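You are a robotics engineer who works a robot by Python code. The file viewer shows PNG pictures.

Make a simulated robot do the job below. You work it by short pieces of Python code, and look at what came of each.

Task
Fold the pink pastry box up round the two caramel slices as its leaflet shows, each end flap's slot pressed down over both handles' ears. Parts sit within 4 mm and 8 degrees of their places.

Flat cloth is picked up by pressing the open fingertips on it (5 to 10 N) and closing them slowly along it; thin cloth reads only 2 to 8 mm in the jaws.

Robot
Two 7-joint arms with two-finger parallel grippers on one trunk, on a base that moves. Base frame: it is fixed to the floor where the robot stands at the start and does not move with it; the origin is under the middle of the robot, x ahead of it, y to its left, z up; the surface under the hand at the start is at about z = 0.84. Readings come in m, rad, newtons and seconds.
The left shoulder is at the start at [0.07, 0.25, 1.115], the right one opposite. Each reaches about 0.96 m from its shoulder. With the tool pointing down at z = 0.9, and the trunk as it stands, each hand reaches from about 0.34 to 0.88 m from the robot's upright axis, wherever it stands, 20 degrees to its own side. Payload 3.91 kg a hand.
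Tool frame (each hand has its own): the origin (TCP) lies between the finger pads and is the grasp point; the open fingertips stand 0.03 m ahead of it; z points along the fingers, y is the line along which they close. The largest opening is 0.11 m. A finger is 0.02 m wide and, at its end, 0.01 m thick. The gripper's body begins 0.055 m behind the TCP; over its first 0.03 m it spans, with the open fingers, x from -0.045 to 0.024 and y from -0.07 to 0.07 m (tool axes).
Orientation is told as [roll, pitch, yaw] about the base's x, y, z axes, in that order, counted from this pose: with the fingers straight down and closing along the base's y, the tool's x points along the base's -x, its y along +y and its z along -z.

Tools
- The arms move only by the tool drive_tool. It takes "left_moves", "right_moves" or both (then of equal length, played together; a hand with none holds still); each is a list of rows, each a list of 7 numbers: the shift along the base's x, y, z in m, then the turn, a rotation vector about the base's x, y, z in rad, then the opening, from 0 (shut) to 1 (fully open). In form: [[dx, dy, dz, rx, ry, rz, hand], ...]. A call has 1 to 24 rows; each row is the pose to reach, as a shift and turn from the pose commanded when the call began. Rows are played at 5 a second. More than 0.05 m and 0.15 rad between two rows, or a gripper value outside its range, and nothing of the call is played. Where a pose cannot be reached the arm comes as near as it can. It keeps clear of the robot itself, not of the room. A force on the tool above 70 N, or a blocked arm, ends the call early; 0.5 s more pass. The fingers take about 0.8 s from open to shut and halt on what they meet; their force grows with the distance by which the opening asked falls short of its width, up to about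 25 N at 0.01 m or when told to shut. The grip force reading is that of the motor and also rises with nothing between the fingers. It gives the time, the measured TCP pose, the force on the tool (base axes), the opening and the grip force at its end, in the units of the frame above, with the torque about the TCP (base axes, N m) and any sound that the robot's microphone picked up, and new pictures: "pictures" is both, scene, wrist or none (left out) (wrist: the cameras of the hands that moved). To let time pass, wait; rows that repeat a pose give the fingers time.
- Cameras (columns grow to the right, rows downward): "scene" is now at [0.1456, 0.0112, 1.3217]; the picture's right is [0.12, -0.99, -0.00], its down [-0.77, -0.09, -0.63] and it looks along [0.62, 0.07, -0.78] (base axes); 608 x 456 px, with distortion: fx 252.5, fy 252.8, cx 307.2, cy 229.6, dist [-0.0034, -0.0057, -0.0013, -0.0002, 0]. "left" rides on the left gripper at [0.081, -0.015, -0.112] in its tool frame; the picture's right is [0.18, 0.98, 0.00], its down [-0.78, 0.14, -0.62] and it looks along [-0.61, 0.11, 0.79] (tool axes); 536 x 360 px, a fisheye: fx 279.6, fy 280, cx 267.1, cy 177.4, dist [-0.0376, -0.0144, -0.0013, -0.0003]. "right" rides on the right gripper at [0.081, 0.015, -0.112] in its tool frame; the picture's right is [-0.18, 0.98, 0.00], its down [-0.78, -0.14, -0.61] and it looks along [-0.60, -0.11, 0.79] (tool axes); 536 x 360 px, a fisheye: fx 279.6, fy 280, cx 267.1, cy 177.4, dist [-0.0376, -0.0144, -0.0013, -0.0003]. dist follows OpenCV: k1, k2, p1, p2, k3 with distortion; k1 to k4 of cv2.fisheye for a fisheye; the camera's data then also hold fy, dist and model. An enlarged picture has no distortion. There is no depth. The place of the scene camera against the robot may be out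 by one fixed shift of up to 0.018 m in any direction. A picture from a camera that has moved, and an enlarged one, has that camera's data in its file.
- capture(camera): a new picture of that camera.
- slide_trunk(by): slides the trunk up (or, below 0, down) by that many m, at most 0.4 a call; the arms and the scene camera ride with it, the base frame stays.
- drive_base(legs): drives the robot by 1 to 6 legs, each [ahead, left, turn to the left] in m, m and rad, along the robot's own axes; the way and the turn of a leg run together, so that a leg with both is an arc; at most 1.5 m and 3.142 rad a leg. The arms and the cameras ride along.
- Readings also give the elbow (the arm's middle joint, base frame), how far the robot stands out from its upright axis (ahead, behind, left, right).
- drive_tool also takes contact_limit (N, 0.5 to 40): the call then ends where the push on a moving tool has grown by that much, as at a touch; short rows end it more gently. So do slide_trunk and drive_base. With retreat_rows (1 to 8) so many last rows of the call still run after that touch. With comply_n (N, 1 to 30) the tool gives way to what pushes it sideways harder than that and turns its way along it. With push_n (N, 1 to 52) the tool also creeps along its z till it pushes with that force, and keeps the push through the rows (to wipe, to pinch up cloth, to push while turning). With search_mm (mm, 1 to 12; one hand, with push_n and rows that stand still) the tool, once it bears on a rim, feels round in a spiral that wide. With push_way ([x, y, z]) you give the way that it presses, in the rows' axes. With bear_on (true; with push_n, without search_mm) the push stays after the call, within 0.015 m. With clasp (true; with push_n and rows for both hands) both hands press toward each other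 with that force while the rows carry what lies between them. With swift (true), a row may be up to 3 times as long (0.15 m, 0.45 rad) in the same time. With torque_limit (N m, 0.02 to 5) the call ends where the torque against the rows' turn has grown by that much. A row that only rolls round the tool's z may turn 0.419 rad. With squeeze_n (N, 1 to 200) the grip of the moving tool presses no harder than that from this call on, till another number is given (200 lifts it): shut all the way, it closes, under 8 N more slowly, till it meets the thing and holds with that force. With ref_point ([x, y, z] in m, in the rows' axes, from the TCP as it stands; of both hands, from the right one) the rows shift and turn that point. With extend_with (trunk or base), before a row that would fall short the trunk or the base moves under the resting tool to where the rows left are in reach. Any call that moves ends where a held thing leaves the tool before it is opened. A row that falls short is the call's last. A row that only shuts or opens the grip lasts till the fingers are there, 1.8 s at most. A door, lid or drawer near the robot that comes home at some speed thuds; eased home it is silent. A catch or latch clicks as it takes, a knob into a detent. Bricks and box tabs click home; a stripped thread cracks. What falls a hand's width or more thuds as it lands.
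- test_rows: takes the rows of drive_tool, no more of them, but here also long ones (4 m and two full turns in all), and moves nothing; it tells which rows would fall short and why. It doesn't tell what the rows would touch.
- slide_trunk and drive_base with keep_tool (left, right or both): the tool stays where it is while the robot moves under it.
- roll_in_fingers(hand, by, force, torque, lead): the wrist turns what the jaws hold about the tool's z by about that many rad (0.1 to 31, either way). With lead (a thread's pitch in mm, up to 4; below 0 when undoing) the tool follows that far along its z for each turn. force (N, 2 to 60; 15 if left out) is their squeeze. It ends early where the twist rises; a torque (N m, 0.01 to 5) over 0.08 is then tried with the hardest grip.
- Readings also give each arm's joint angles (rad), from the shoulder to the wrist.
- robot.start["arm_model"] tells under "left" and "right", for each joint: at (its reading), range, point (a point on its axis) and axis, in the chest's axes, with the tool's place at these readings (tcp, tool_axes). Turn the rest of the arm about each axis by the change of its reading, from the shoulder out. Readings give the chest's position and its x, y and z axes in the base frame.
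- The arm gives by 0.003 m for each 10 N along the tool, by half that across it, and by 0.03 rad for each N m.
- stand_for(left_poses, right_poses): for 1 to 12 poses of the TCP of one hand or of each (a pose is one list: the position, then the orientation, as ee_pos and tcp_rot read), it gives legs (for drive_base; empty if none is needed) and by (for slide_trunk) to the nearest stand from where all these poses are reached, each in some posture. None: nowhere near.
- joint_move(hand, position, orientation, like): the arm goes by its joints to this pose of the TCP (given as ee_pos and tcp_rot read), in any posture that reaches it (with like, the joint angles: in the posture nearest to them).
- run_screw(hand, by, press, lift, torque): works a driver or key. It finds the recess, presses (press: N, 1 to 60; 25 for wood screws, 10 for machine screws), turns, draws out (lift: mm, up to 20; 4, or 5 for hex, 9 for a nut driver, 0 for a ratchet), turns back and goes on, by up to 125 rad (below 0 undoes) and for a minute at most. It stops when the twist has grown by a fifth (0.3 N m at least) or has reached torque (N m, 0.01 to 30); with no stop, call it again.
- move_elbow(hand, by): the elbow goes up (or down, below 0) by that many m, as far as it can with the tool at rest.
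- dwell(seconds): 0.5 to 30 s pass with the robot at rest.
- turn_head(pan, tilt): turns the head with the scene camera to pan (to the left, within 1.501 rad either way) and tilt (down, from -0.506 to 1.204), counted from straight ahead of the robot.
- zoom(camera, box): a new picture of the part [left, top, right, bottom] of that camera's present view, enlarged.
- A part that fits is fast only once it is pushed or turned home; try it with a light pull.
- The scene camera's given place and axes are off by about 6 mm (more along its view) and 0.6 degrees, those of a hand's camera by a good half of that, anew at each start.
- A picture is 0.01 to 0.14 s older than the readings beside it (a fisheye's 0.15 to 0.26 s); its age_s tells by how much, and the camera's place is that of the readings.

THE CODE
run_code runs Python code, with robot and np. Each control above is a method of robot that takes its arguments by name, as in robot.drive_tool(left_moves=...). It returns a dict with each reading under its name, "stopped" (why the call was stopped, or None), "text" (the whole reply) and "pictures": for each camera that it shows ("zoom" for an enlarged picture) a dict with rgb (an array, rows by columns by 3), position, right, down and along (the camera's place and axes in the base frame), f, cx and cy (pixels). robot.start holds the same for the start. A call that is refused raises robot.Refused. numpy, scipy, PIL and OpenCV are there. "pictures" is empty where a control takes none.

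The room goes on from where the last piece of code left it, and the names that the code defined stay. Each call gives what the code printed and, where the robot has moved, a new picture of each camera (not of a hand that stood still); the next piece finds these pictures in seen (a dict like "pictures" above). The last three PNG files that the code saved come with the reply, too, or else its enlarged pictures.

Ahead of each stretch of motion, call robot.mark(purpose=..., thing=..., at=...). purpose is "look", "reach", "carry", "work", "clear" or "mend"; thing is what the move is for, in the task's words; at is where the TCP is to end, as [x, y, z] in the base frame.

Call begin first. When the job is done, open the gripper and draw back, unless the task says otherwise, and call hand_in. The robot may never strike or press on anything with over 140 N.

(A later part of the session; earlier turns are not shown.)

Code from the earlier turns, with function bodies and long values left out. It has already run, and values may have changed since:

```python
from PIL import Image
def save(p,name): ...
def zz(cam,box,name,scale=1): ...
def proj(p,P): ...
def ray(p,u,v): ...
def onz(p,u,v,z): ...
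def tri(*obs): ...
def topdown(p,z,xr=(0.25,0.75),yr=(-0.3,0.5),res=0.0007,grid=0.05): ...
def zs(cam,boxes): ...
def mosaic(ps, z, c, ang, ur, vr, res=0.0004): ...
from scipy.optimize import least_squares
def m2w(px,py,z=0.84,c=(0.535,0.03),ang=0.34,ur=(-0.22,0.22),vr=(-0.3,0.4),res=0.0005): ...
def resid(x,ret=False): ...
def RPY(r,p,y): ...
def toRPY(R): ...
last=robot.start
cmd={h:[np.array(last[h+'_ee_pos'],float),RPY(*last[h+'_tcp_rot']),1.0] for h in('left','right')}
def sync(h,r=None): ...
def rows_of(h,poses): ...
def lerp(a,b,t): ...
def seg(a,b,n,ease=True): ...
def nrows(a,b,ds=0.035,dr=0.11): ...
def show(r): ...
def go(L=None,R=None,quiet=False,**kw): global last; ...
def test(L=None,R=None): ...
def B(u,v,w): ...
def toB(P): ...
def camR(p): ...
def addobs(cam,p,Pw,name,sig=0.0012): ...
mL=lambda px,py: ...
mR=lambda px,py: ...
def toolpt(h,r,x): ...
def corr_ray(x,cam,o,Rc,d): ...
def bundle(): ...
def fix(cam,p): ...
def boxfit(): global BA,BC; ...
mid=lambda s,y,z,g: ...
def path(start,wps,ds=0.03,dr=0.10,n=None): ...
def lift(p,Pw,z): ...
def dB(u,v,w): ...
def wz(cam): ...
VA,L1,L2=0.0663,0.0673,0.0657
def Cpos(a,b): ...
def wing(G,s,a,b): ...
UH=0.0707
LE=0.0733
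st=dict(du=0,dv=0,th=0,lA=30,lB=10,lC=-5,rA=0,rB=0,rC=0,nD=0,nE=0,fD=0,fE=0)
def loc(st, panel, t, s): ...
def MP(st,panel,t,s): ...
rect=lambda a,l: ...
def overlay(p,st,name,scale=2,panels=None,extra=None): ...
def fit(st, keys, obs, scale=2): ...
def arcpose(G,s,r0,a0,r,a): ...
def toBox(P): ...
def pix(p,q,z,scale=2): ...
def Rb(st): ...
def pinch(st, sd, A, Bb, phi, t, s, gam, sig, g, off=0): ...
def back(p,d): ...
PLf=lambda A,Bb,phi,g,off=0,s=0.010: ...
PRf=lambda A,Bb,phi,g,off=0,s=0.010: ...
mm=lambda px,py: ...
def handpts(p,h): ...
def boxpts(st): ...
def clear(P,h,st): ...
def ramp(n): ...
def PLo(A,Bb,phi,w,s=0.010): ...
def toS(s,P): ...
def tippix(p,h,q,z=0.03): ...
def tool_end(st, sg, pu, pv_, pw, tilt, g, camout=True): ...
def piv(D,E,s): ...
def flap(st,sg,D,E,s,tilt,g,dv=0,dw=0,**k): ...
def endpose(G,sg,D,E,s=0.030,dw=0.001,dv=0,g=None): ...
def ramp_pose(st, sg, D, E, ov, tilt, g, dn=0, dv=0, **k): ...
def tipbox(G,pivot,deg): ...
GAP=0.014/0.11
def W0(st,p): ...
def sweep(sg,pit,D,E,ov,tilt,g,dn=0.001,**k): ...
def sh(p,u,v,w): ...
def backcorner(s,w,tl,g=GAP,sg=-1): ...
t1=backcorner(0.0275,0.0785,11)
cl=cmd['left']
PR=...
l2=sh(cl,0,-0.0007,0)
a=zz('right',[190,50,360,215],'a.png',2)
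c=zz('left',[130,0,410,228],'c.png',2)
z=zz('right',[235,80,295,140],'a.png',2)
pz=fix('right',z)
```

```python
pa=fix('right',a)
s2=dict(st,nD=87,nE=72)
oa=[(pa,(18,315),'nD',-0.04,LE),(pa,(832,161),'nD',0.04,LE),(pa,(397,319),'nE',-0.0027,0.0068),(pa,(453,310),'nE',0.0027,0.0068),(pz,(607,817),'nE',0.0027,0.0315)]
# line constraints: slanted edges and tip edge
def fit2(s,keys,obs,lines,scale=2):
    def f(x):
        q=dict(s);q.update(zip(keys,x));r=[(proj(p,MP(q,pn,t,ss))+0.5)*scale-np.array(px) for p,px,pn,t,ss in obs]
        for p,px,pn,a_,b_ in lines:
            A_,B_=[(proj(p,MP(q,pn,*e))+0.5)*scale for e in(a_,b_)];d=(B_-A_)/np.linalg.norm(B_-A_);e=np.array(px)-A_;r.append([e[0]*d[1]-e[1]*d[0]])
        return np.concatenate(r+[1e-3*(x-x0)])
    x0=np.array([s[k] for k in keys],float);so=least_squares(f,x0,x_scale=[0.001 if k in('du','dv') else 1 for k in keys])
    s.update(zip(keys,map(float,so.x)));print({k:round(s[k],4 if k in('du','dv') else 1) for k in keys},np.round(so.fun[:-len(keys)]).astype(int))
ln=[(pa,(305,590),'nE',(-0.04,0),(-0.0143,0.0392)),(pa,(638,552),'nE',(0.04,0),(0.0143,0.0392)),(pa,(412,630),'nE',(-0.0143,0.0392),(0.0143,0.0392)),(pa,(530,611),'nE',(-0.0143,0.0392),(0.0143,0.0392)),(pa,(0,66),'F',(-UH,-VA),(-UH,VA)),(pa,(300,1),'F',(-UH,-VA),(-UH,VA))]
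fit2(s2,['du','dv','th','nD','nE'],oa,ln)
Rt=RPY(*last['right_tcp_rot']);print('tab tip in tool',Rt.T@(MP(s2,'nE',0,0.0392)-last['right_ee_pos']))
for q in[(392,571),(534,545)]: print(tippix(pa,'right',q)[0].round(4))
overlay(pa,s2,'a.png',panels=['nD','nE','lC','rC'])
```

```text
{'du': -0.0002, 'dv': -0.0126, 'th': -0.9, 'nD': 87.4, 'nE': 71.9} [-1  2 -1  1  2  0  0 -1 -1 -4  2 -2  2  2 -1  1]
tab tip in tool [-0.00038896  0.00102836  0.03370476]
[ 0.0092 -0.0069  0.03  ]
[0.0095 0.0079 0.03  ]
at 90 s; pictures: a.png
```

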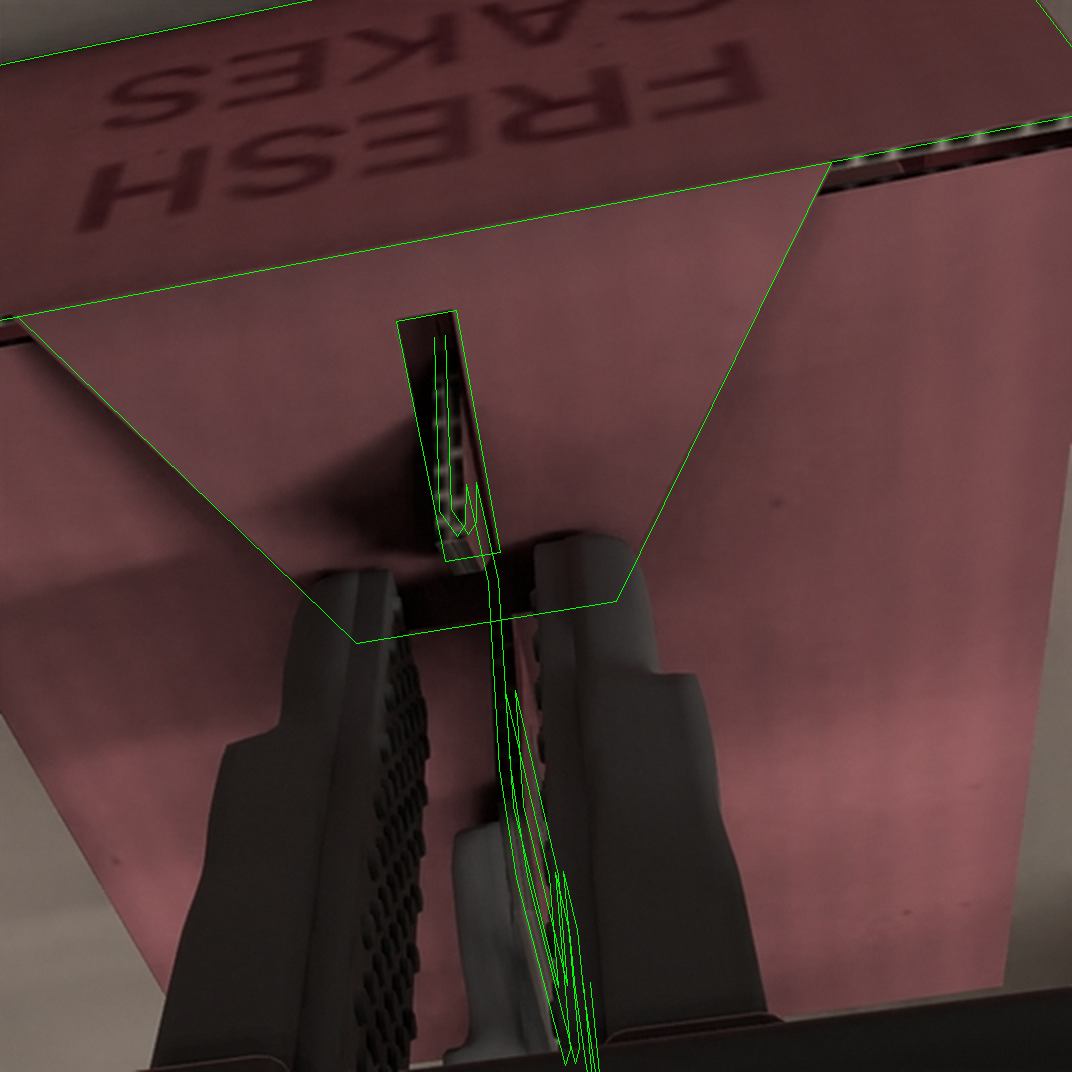

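```python
sync('right');c=cmd['right'];cl=cmd['left']
l2=sh(cl,0,-0.0008,0)
PR=[backcorner(s,w,tl) for s,w,tl in((0.0215,0.085,11.5),(0.0245,0.081,12.5),(0.028,0.078,13.5),(0.0305,0.0755,14),(0.031,0.074,14),(0.031,0.073,14))]
test([l2]*6,PR)
robot.mark(purpose='work',thing='near end flap over the ears',at=list(map(float,PR[-1][0])))
r=go([l2]*7,PR+[PR[-1]])
print(toBox(toolpt('right',last,[0.01,0,0.03])))
z=zz('right',[230,85,290,145],'a.png',2);pz=fix('right',z)
Image.fromarray(np.clip((z['rgb']/255.)**0.55*255,0,255).astype(np.uint8)).resize((1072,1072),Image.LANCZOS).save('a.png')
b=zz('scene',[275,165,385,275],'b.png',2)
```

```text
every row is in reach
t 91.4 stopped None
left [0.552  0.022  0.9532] [-0.004 -0.442 -2.799] F [0.6, -0.5, -1.0] T [0.01, -0.02, 0.02] w 0.0025 ff 25.1 q [1.496, 0.36, -1.426, 1.503, 1.932, -1.717, -1.607]
right [0.4982 0.0024 0.9557] [-0.001 -0.245  0.342] F [-0.5, 0.1, 3.3] T [-0.03, 0.04, 0.0] w 0.0138 ff 0.1 q [1.532, 0.384, -1.449, 2.009, -1.798, 1.611, -1.876]
["left joints allow a turn about the tool's z of: [1.396, -5.061]", "right joints allow a turn about the tool's z of: [5.061, -1.047]"]
[-0.03663526  0.00036952  0.07333095]
at 91 s; pictures: scene, right, a.png, b.png
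```

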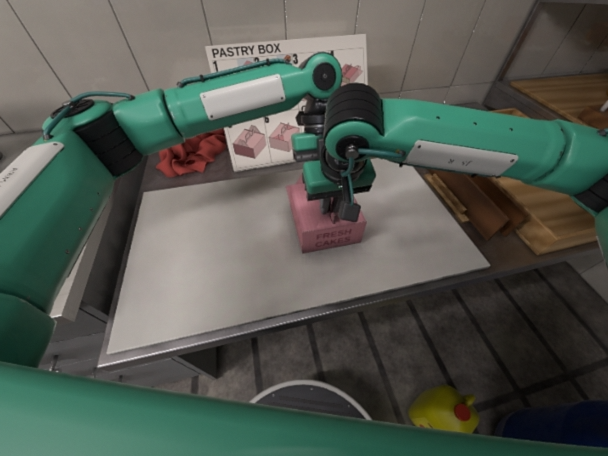

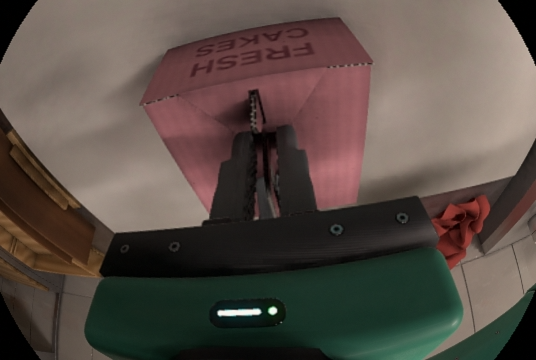

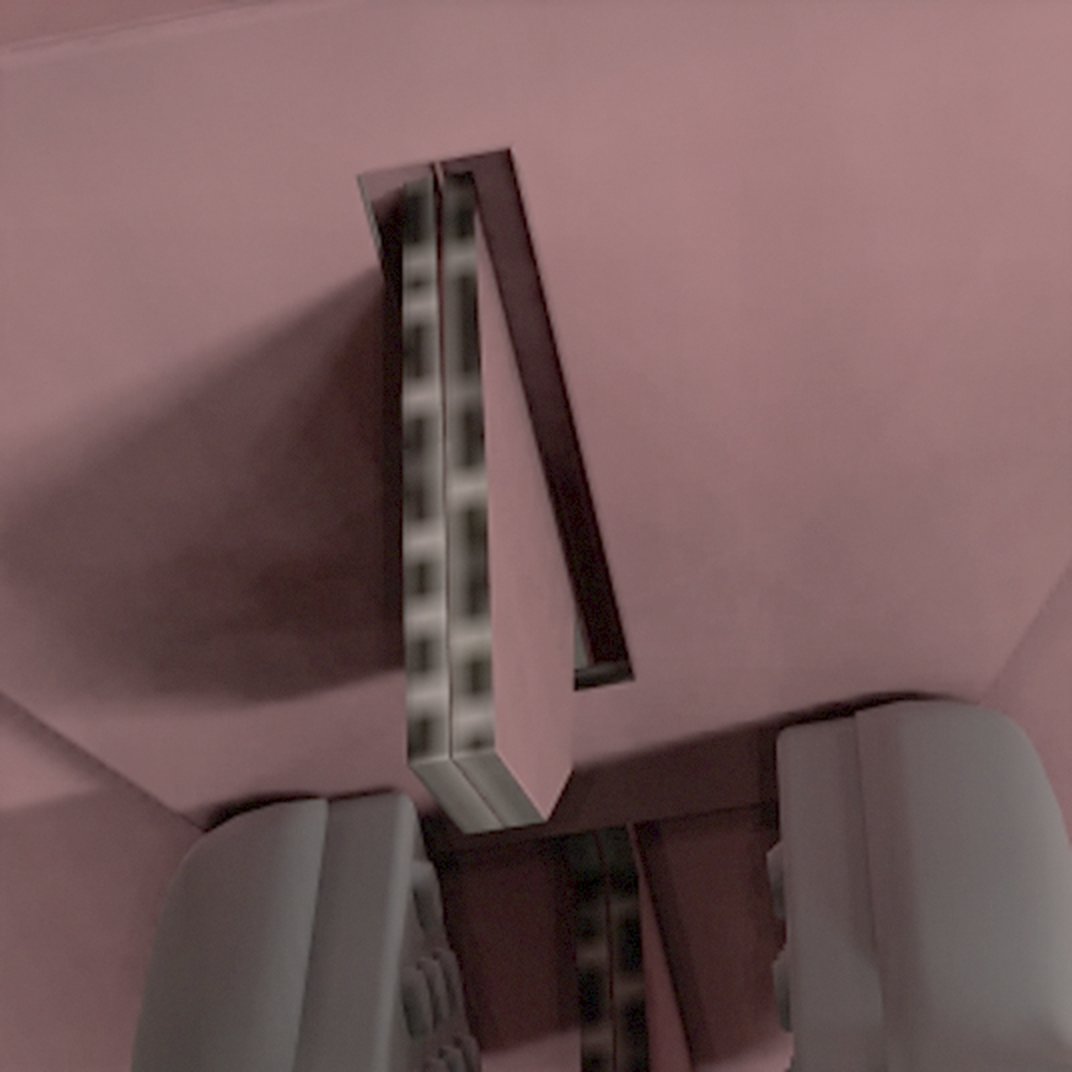

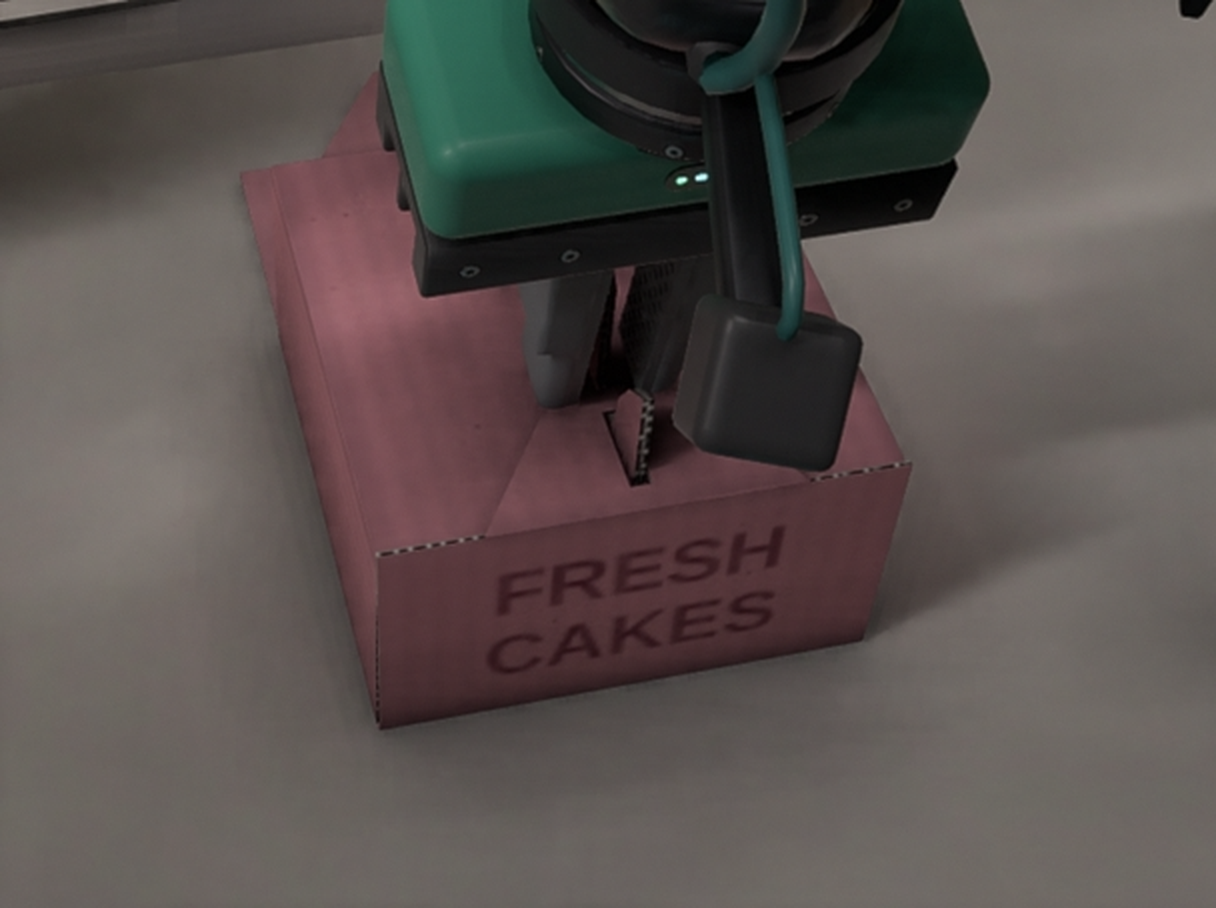

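```python
c=cmd['right']
r=go(R=[[c[0],c[1],GAP]]*7,push_n=18,push_way=[0,0,-1])
print(toBox(toolpt('right',last,[0.01,0,0.03])))
z=zz('right',[230,85,290,145],'a.png',2);pz=fix('right',z)
Image.fromarray(np.clip((z['rgb']/255.)**0.55*255,0,255).astype(np.uint8)).resize((1072,1072),Image.LANCZOS).save('a.png')
b=zz('scene',[275,165,385,275],'b.png',2)
c=zz('left',[130,0,410,228],'c.png',2)
```

```text
t 93.1 stopped None
left [0.5513 0.0211 0.9496] [-0.005 -0.433 -2.799] F [1.0, 1.0, -11.8] T [0.09, -0.26, 0.0] w 0.0025 ff 25.0 q [1.494, 0.36, -1.429, 1.51, 1.922, -1.71, -1.606]
right [0.4966 0.0021 0.9533] [ 0.001 -0.245  0.342] F [-3.2, -1.5, 16.6] T [-0.05, 0.15, -0.01] w 0.0138 ff 0.0 q [1.527, 0.384, -1.452, 2.011, -1.803, 1.607, -1.876]
["right joints allow a turn about the tool's z of: [5.061, -1.047]"]
[-0.03824369  0.00068101  0.07093095]
at 93 s; pictures: scene, right, left, a.png, b.png, c.png
```

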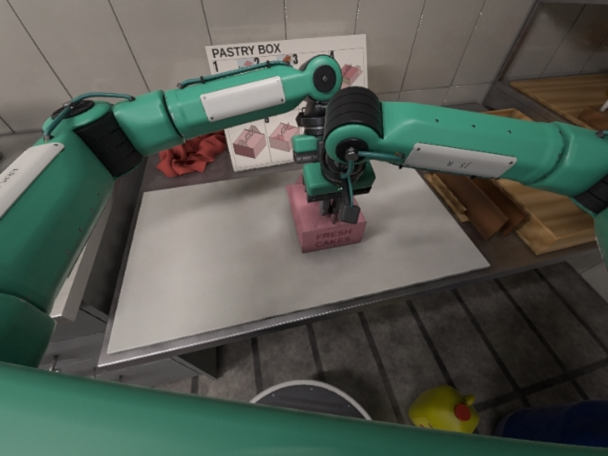

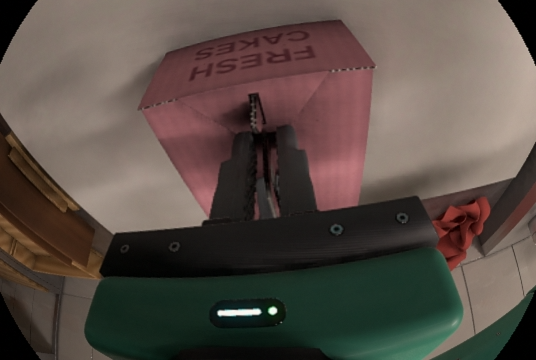

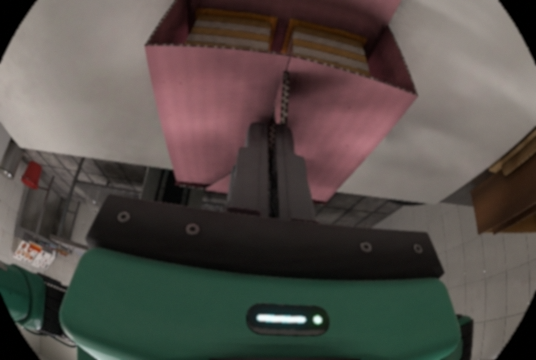

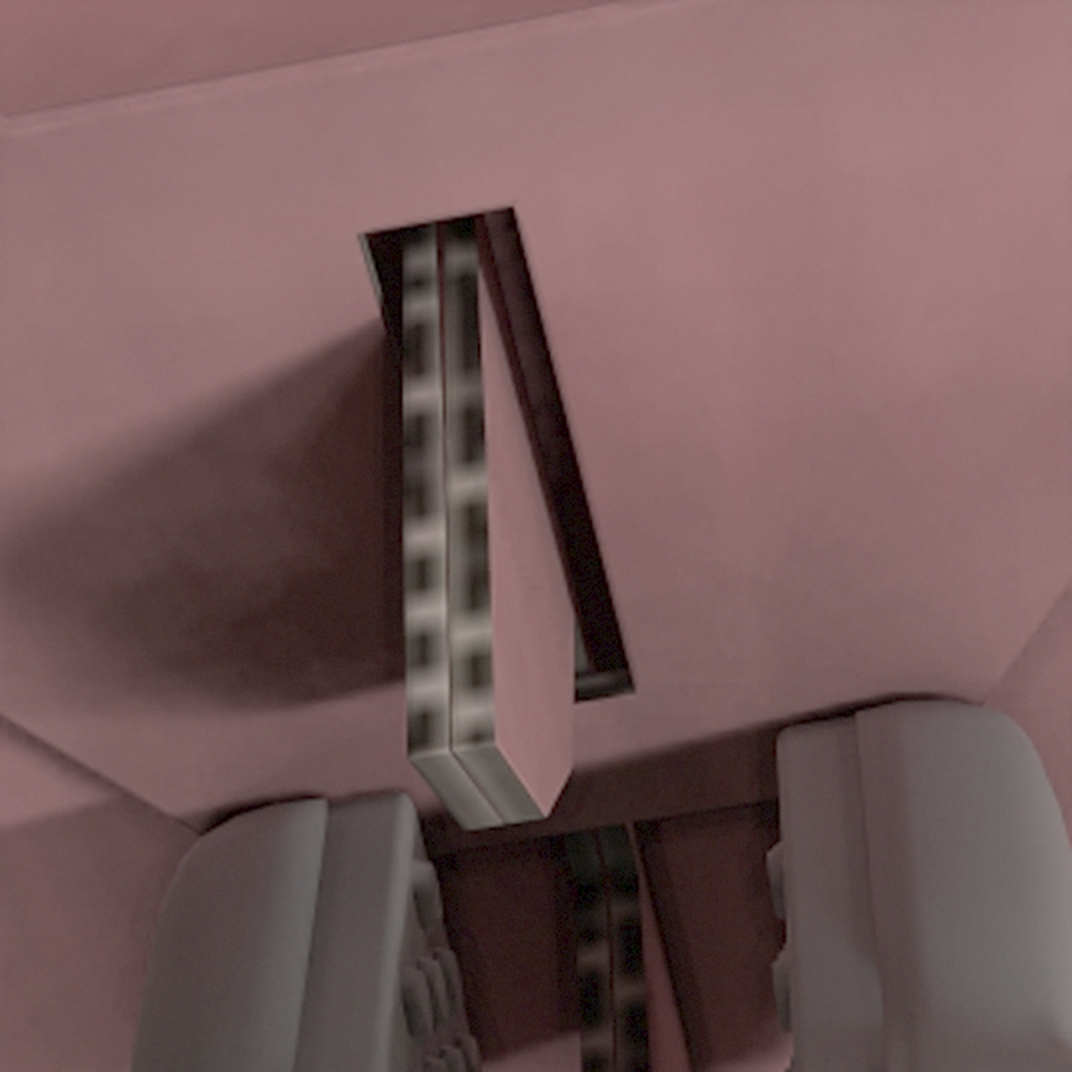

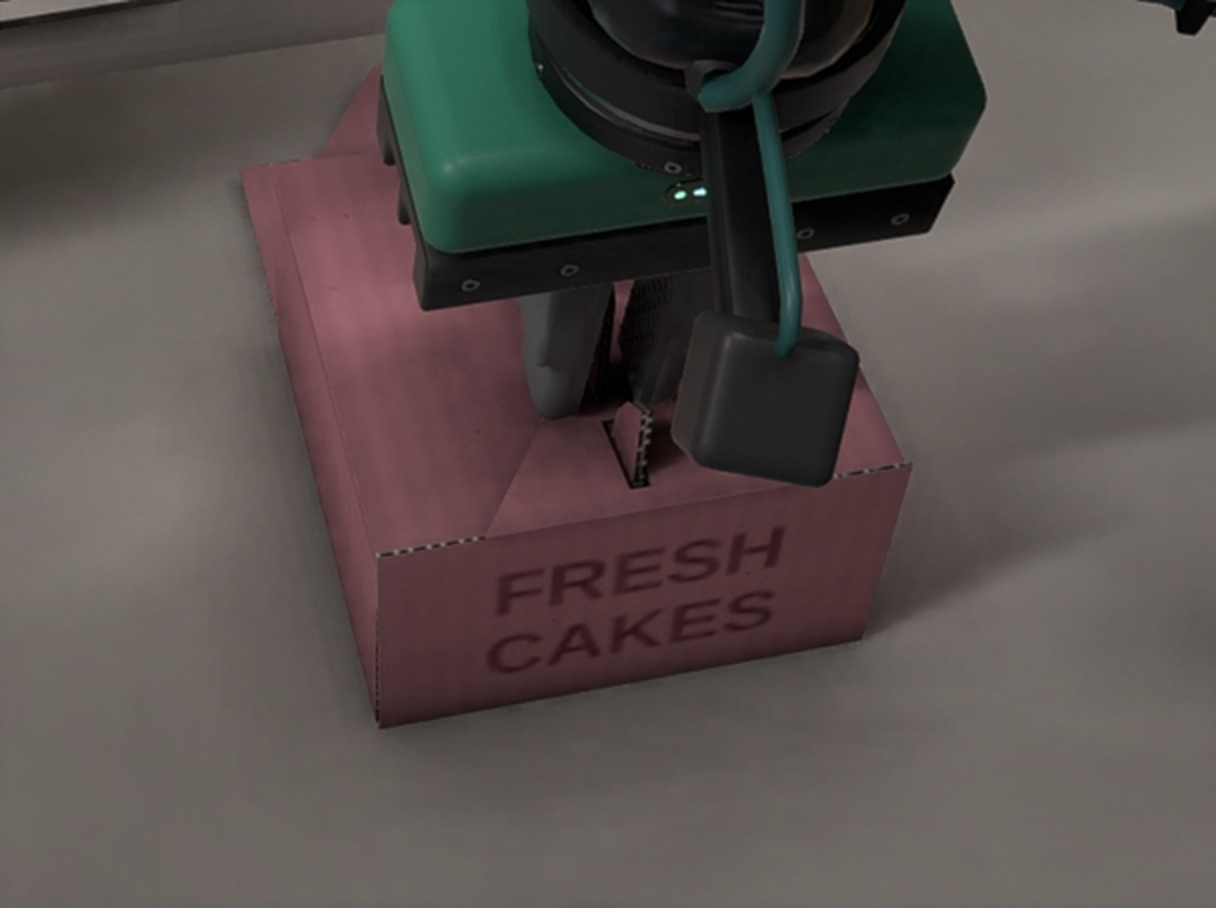

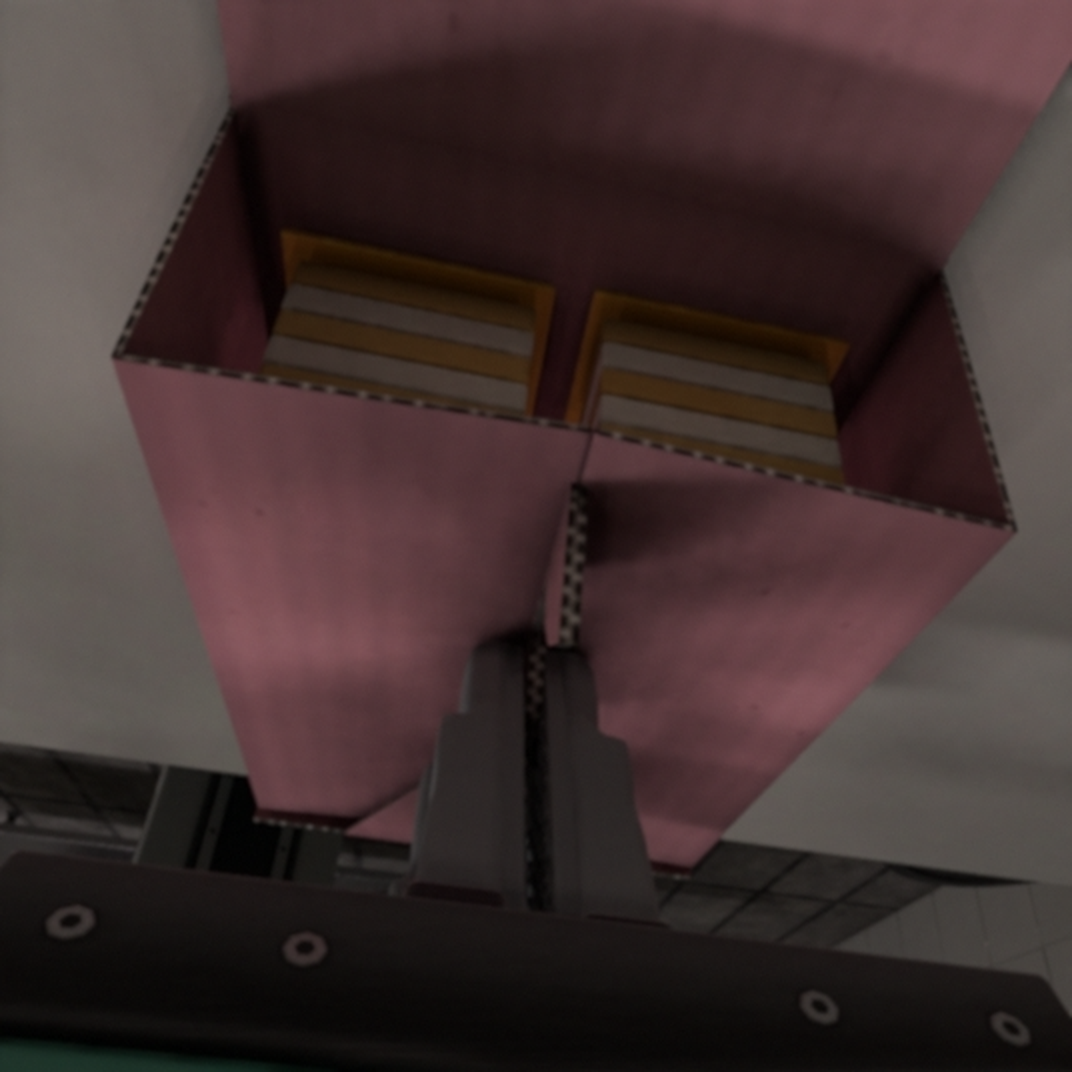

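```python
sync('right');c=cmd['right']
robot.mark(purpose='clear',thing='near end flap of the box',at=list(map(float,c[0]+[0,0,0.03])))
PR=[[c[0]+dB(du,0,z),c[1],GAP] for du,z in((0,0.004),(-0.001,0.0065),(-0.003,0.007),(-0.005,0.0072),(-0.0055,0.010),(-0.006,0.018),(-0.008,0.028),(-0.010,0.036),(-0.010,0.038),(-0.010,0.038))]
r=go(R=PR)
print(toBox(toolpt('right',last,[0.01,0,0.03])))
a=zz('right',[190,20,360,185],'a.png',2)
b=zz('scene',[275,165,385,275],'b.png',2)
```

```text
t 95.3 stopped None
left [0.5512 0.0217 0.9543] [-0.006 -0.443 -2.799] F [-0.2, -0.1, 1.3] T [-0.02, 0.01, -0.01] w 0.0024 ff 24.9 q [1.496, 0.36, -1.426, 1.503, 1.934, -1.717, -1.607]
right [ 4.875e-01 -8.000e-04  9.839e-01] [-0.001 -0.245  0.342] F [0.6, -0.8, -0.6] T [-0.02, 0.01, -0.02] w 0.0138 ff 0.0 q [1.573, 0.387, -1.412, 2.032, -1.74, 1.646, -1.859]
["right joints allow a turn about the tool's z of: [4.887, -1.047]"]
[-0.04778964  0.00092611  0.10153095]
at 95 s; pictures: scene, right, left, a.png, b.png
```

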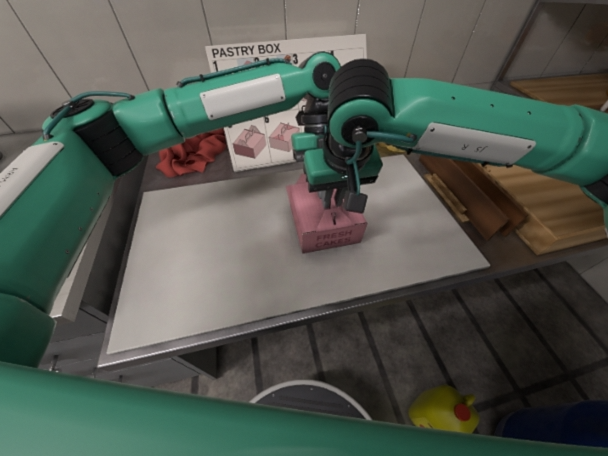

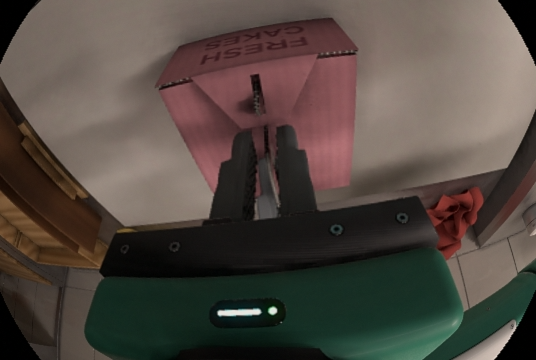

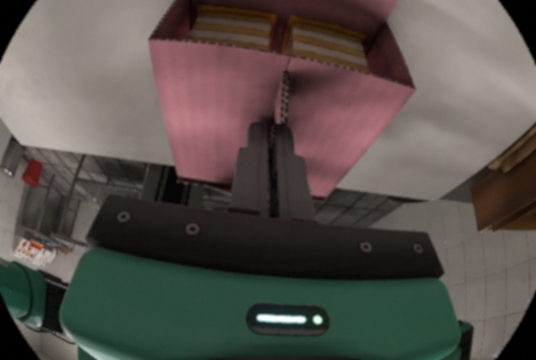

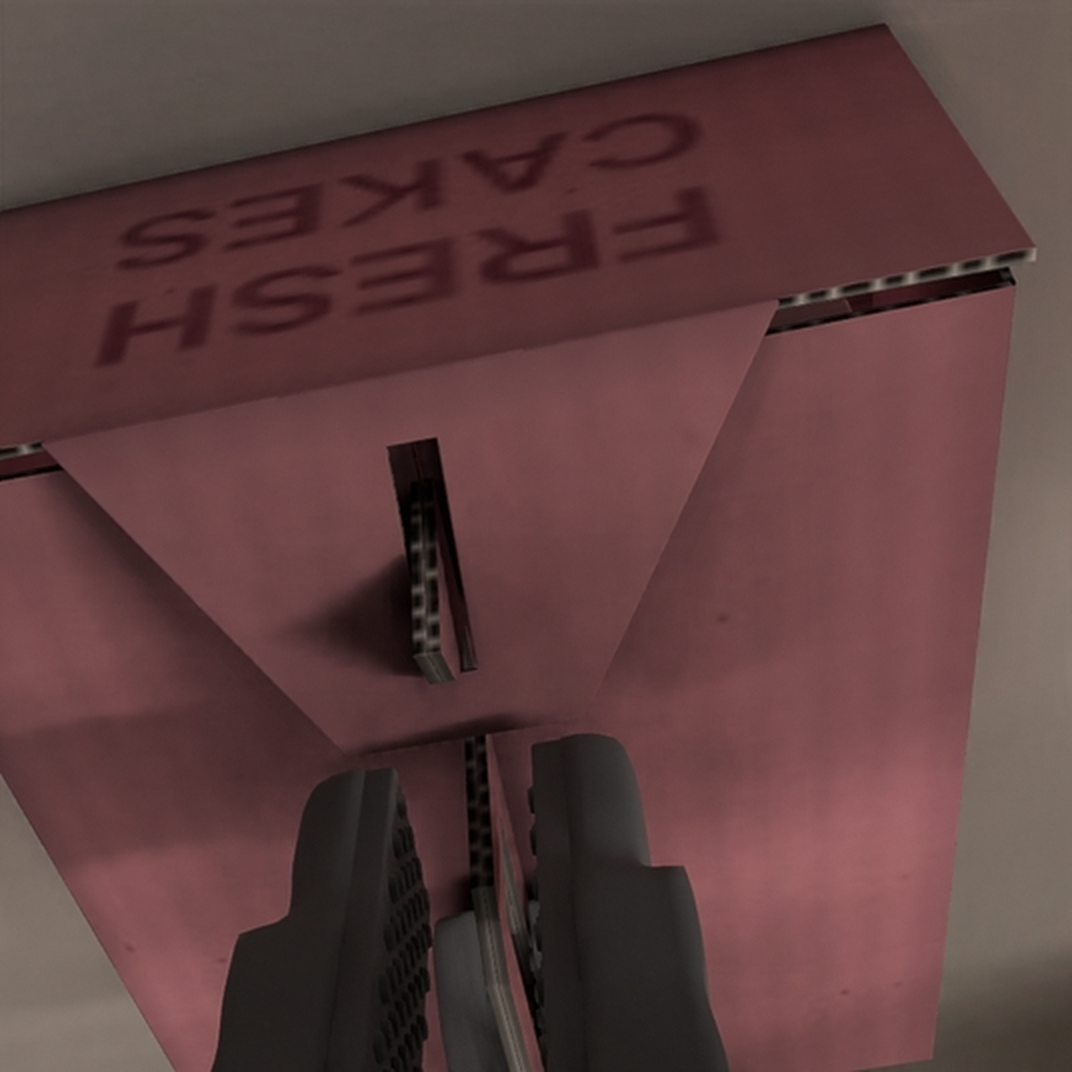

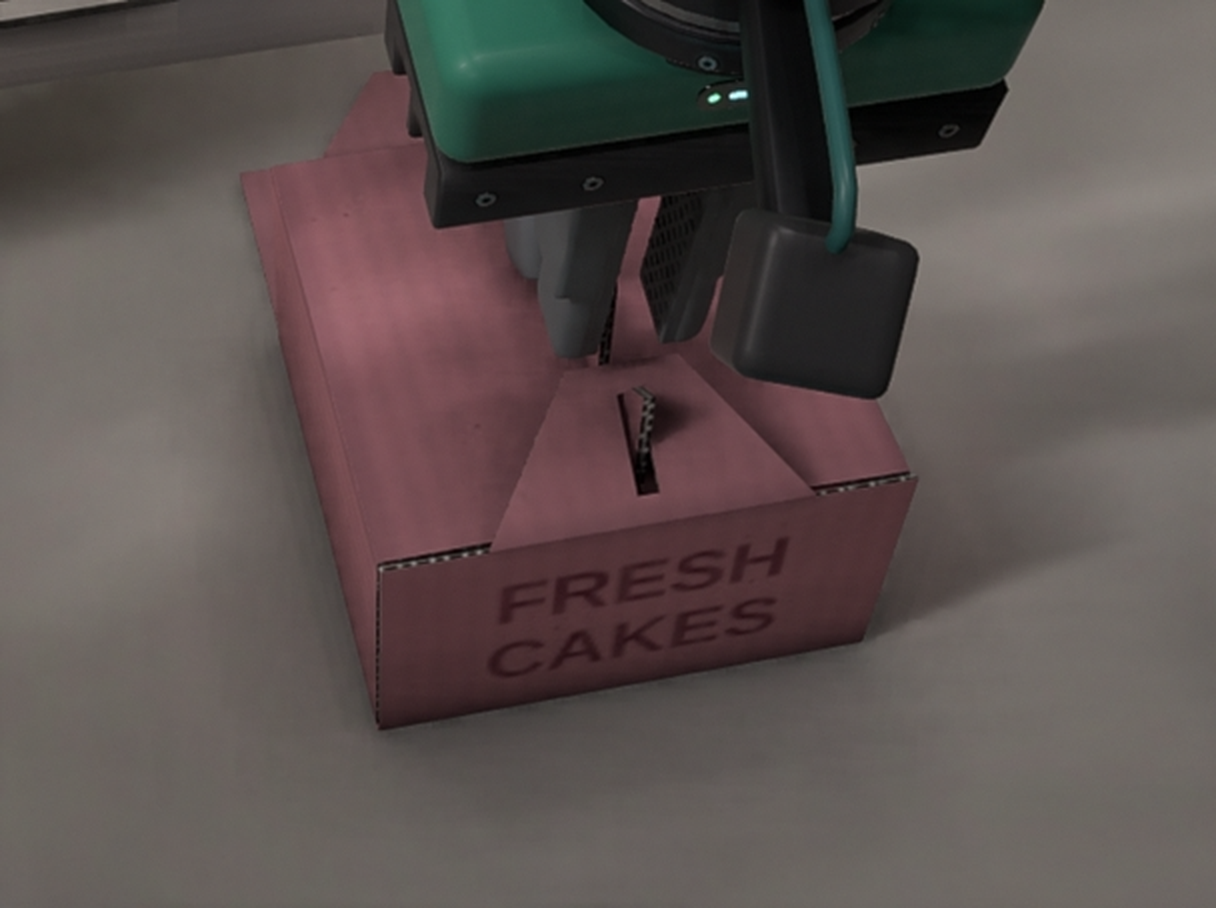

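```python
pa=fix('right',a);pb=fix('scene',b)
s2=dict(st,nD=87,nE=72)
oa=[(pa,(41,442),'nD',-0.04,LE),(pa,(780,299),'nD',0.04,LE),(pa,(387,446),'nE',-0.0027,0.0068),(pa,(437,438),'nE',0.0027,0.0068),(pa,(477,670),'nE',0.0027,0.0315),(pa,(345,755),'nE',-0.0143,0.0392),(pa,(586,717),'nE',0.0143,0.0392),(pa,(886,23),'F',-UH-0.001,VA),(pa,(1035,248),'nD',0.066,LE),(pa,(1016,283),'lA',-UH,L1),(pa,(932,1058),'lA',UH,L1)]
fit2(s2,['du','dv','th','nD','nE'],oa,[])
ob=[(pb,(380,729),'F',-UH-0.001,VA),(pb,(864,641),'F',-UH-0.001,-VA),(pb,(378,568),'nD',0.066,LE),(pb,(917,476),'nD',-0.066,LE),(pb,(491,549),'nD',0.04,LE),(pb,(816,493),'nD',-0.04,LE),(pb,(564,371),'nE',0.0143,0.0392),(pb,(678,354),'nE',-0.0143,0.0392),(pb,(270,168),'lA',UH,L1),(pb,(241,173),'fD',0.066,LE)]
s3=dict(s2);fit2(s3,['du','dv','th','nD','nE'],ob,[])
def gam(z,name,g=0.55): Image.fromarray(np.clip((z['rgb']/255.)**g*255,0,255).astype(np.uint8)).resize((z['rgb'].shape[1]*2,z['rgb'].shape[0]*2),Image.LANCZOS).save(name)
z=zz('scene',[320,200,350,230],'b.png');gam(z,'b.png')
z=zz('right',[235,72,285,122],'a.png');gam(z,'a.png')
```

```text
{'du': -0.0, 'dv': -0.0128, 'th': -1.0, 'nD': 85.4, 'nE': 68.0} [-7  2  0  1 -2  1 -3  0 -2 -3 -1  1  0 -1  1  6  7  2  7 -3  2 -2]
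{'du': -0.0007, 'dv': -0.0131, 'th': -1.2, 'nD': 86.2, 'nE': 66.1} [-2 -1 -1 -1  1  0  3 -1 -2  0  0  0 -2  0  0 -1  0  0  2  3]
at 95 s; pictures: b.png, a.png
```

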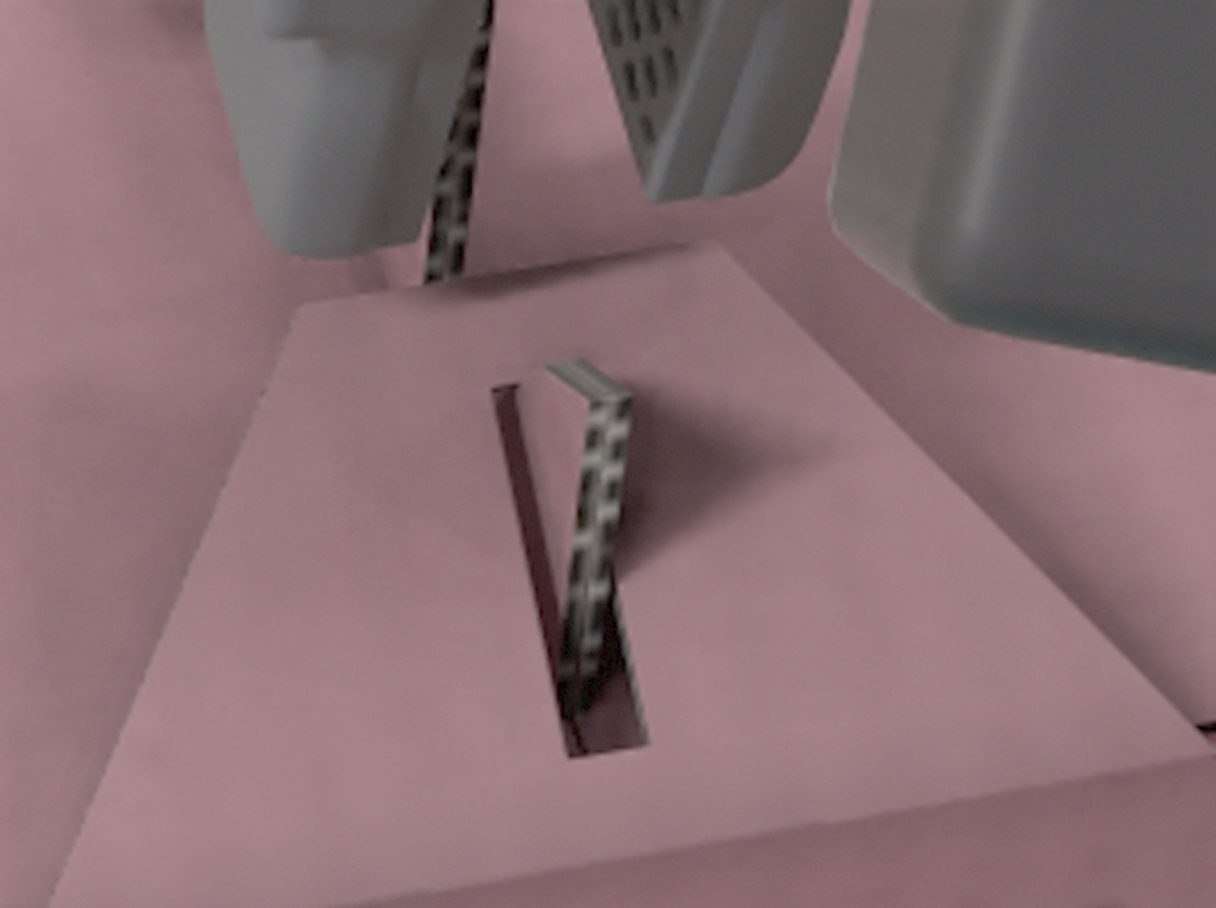

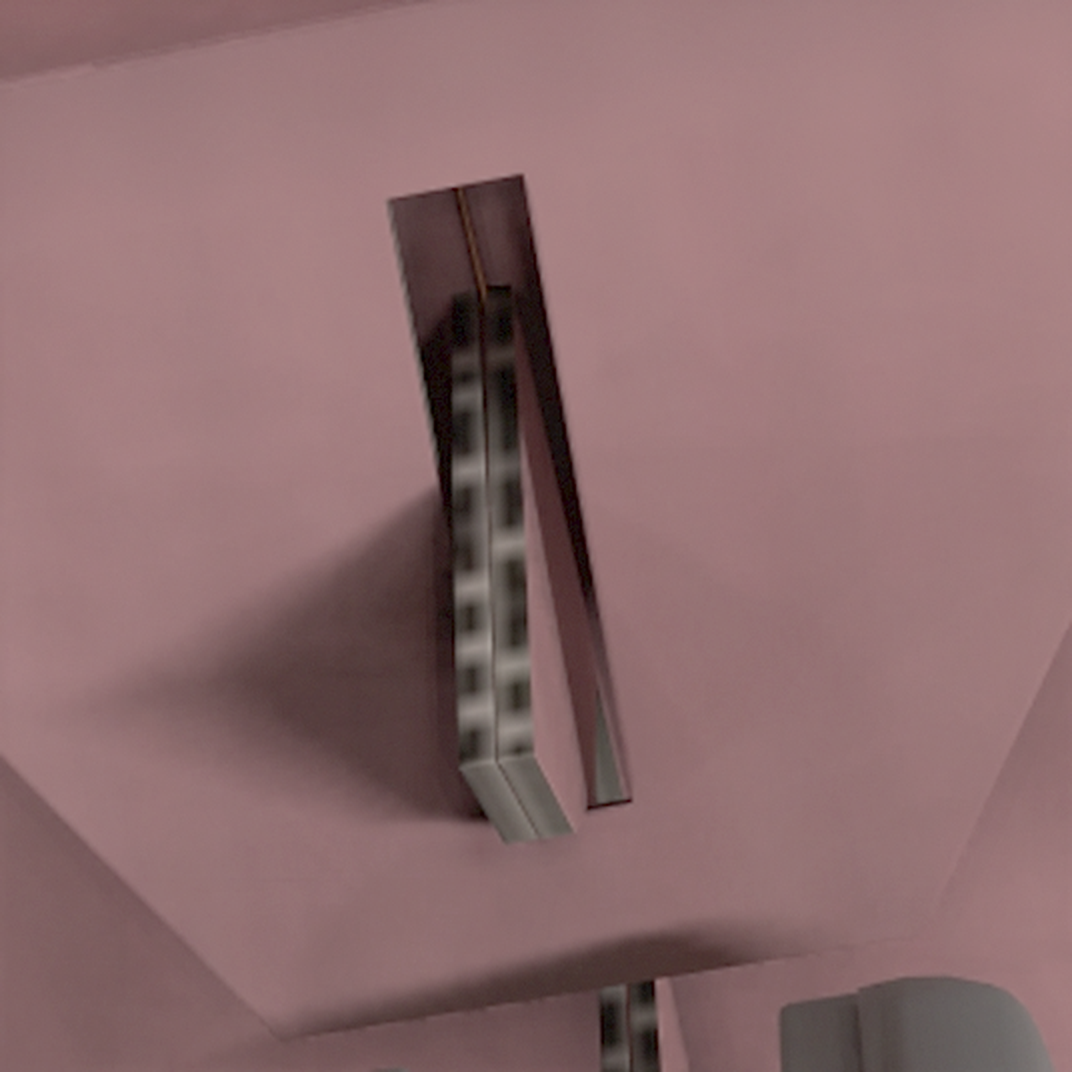

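```python
r=robot.dwell(seconds=2);last=r;show(r)
z=zz('scene',[320,200,350,230],'b.png');gam(z,'b.png')
```

```text
t 97.3 stopped None
left [0.5512 0.0217 0.9542] [-0.006 -0.443 -2.799] F [-0.6, -0.5, 2.4] T [-0.01, 0.0, -0.01] w 0.0024 ff 24.9 q [1.496, 0.36, -1.426, 1.503, 1.934, -1.717, -1.607]
right [ 4.875e-01 -7.000e-04  9.837e-01] [-0.001 -0.245  0.342] F [-0.2, 1.2, 0.5] T [0.02, 0.0, 0.03] w 0.0138 ff 0.0 q [1.573, 0.387, -1.412, 2.032, -1.742, 1.646, -1.859]
at 97 s; pictures: scene, b.png
```

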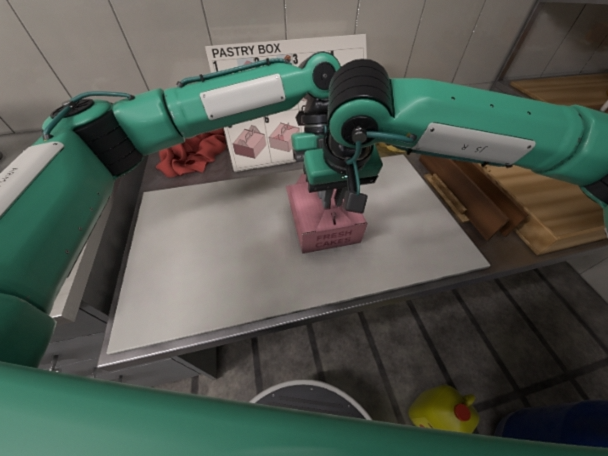

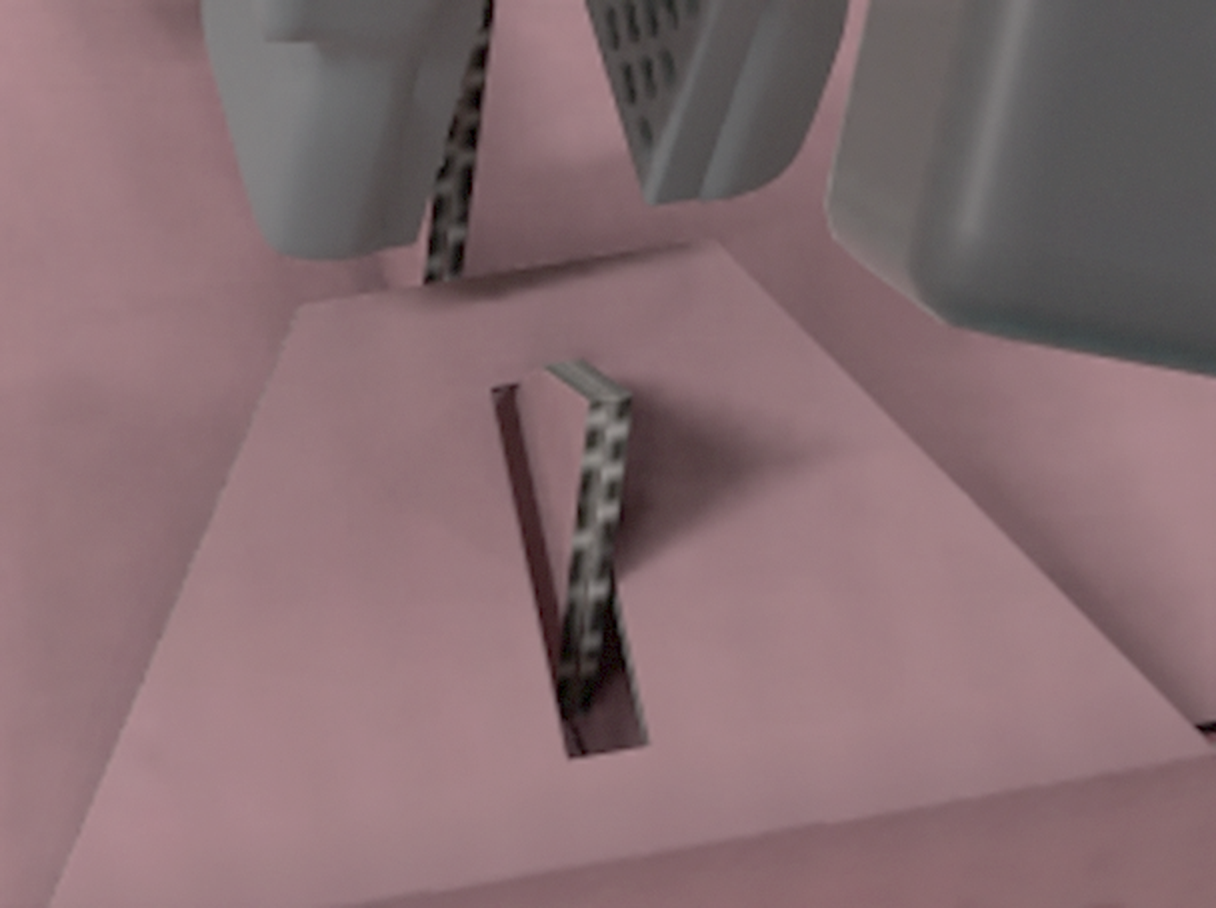

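```python
import inspect
a=robot.capture(camera='scene');Image.fromarray(a['pictures']['scene']['rgb']).resize((1216,912),Image.LANCZOS).save('s.png')
a=robot.capture(camera='left');Image.fromarray(a['pictures']['left']['rgb']).resize((1072,720),Image.LANCZOS).save('l.png')
a=robot.capture(camera='right');Image.fromarray(a['pictures']['right']['rgb']).resize((1072,720),Image.LANCZOS).save('r.png')
print(a['text'])
```

```text
taken
at 97 s; pictures: s.png, l.png, r.png
```

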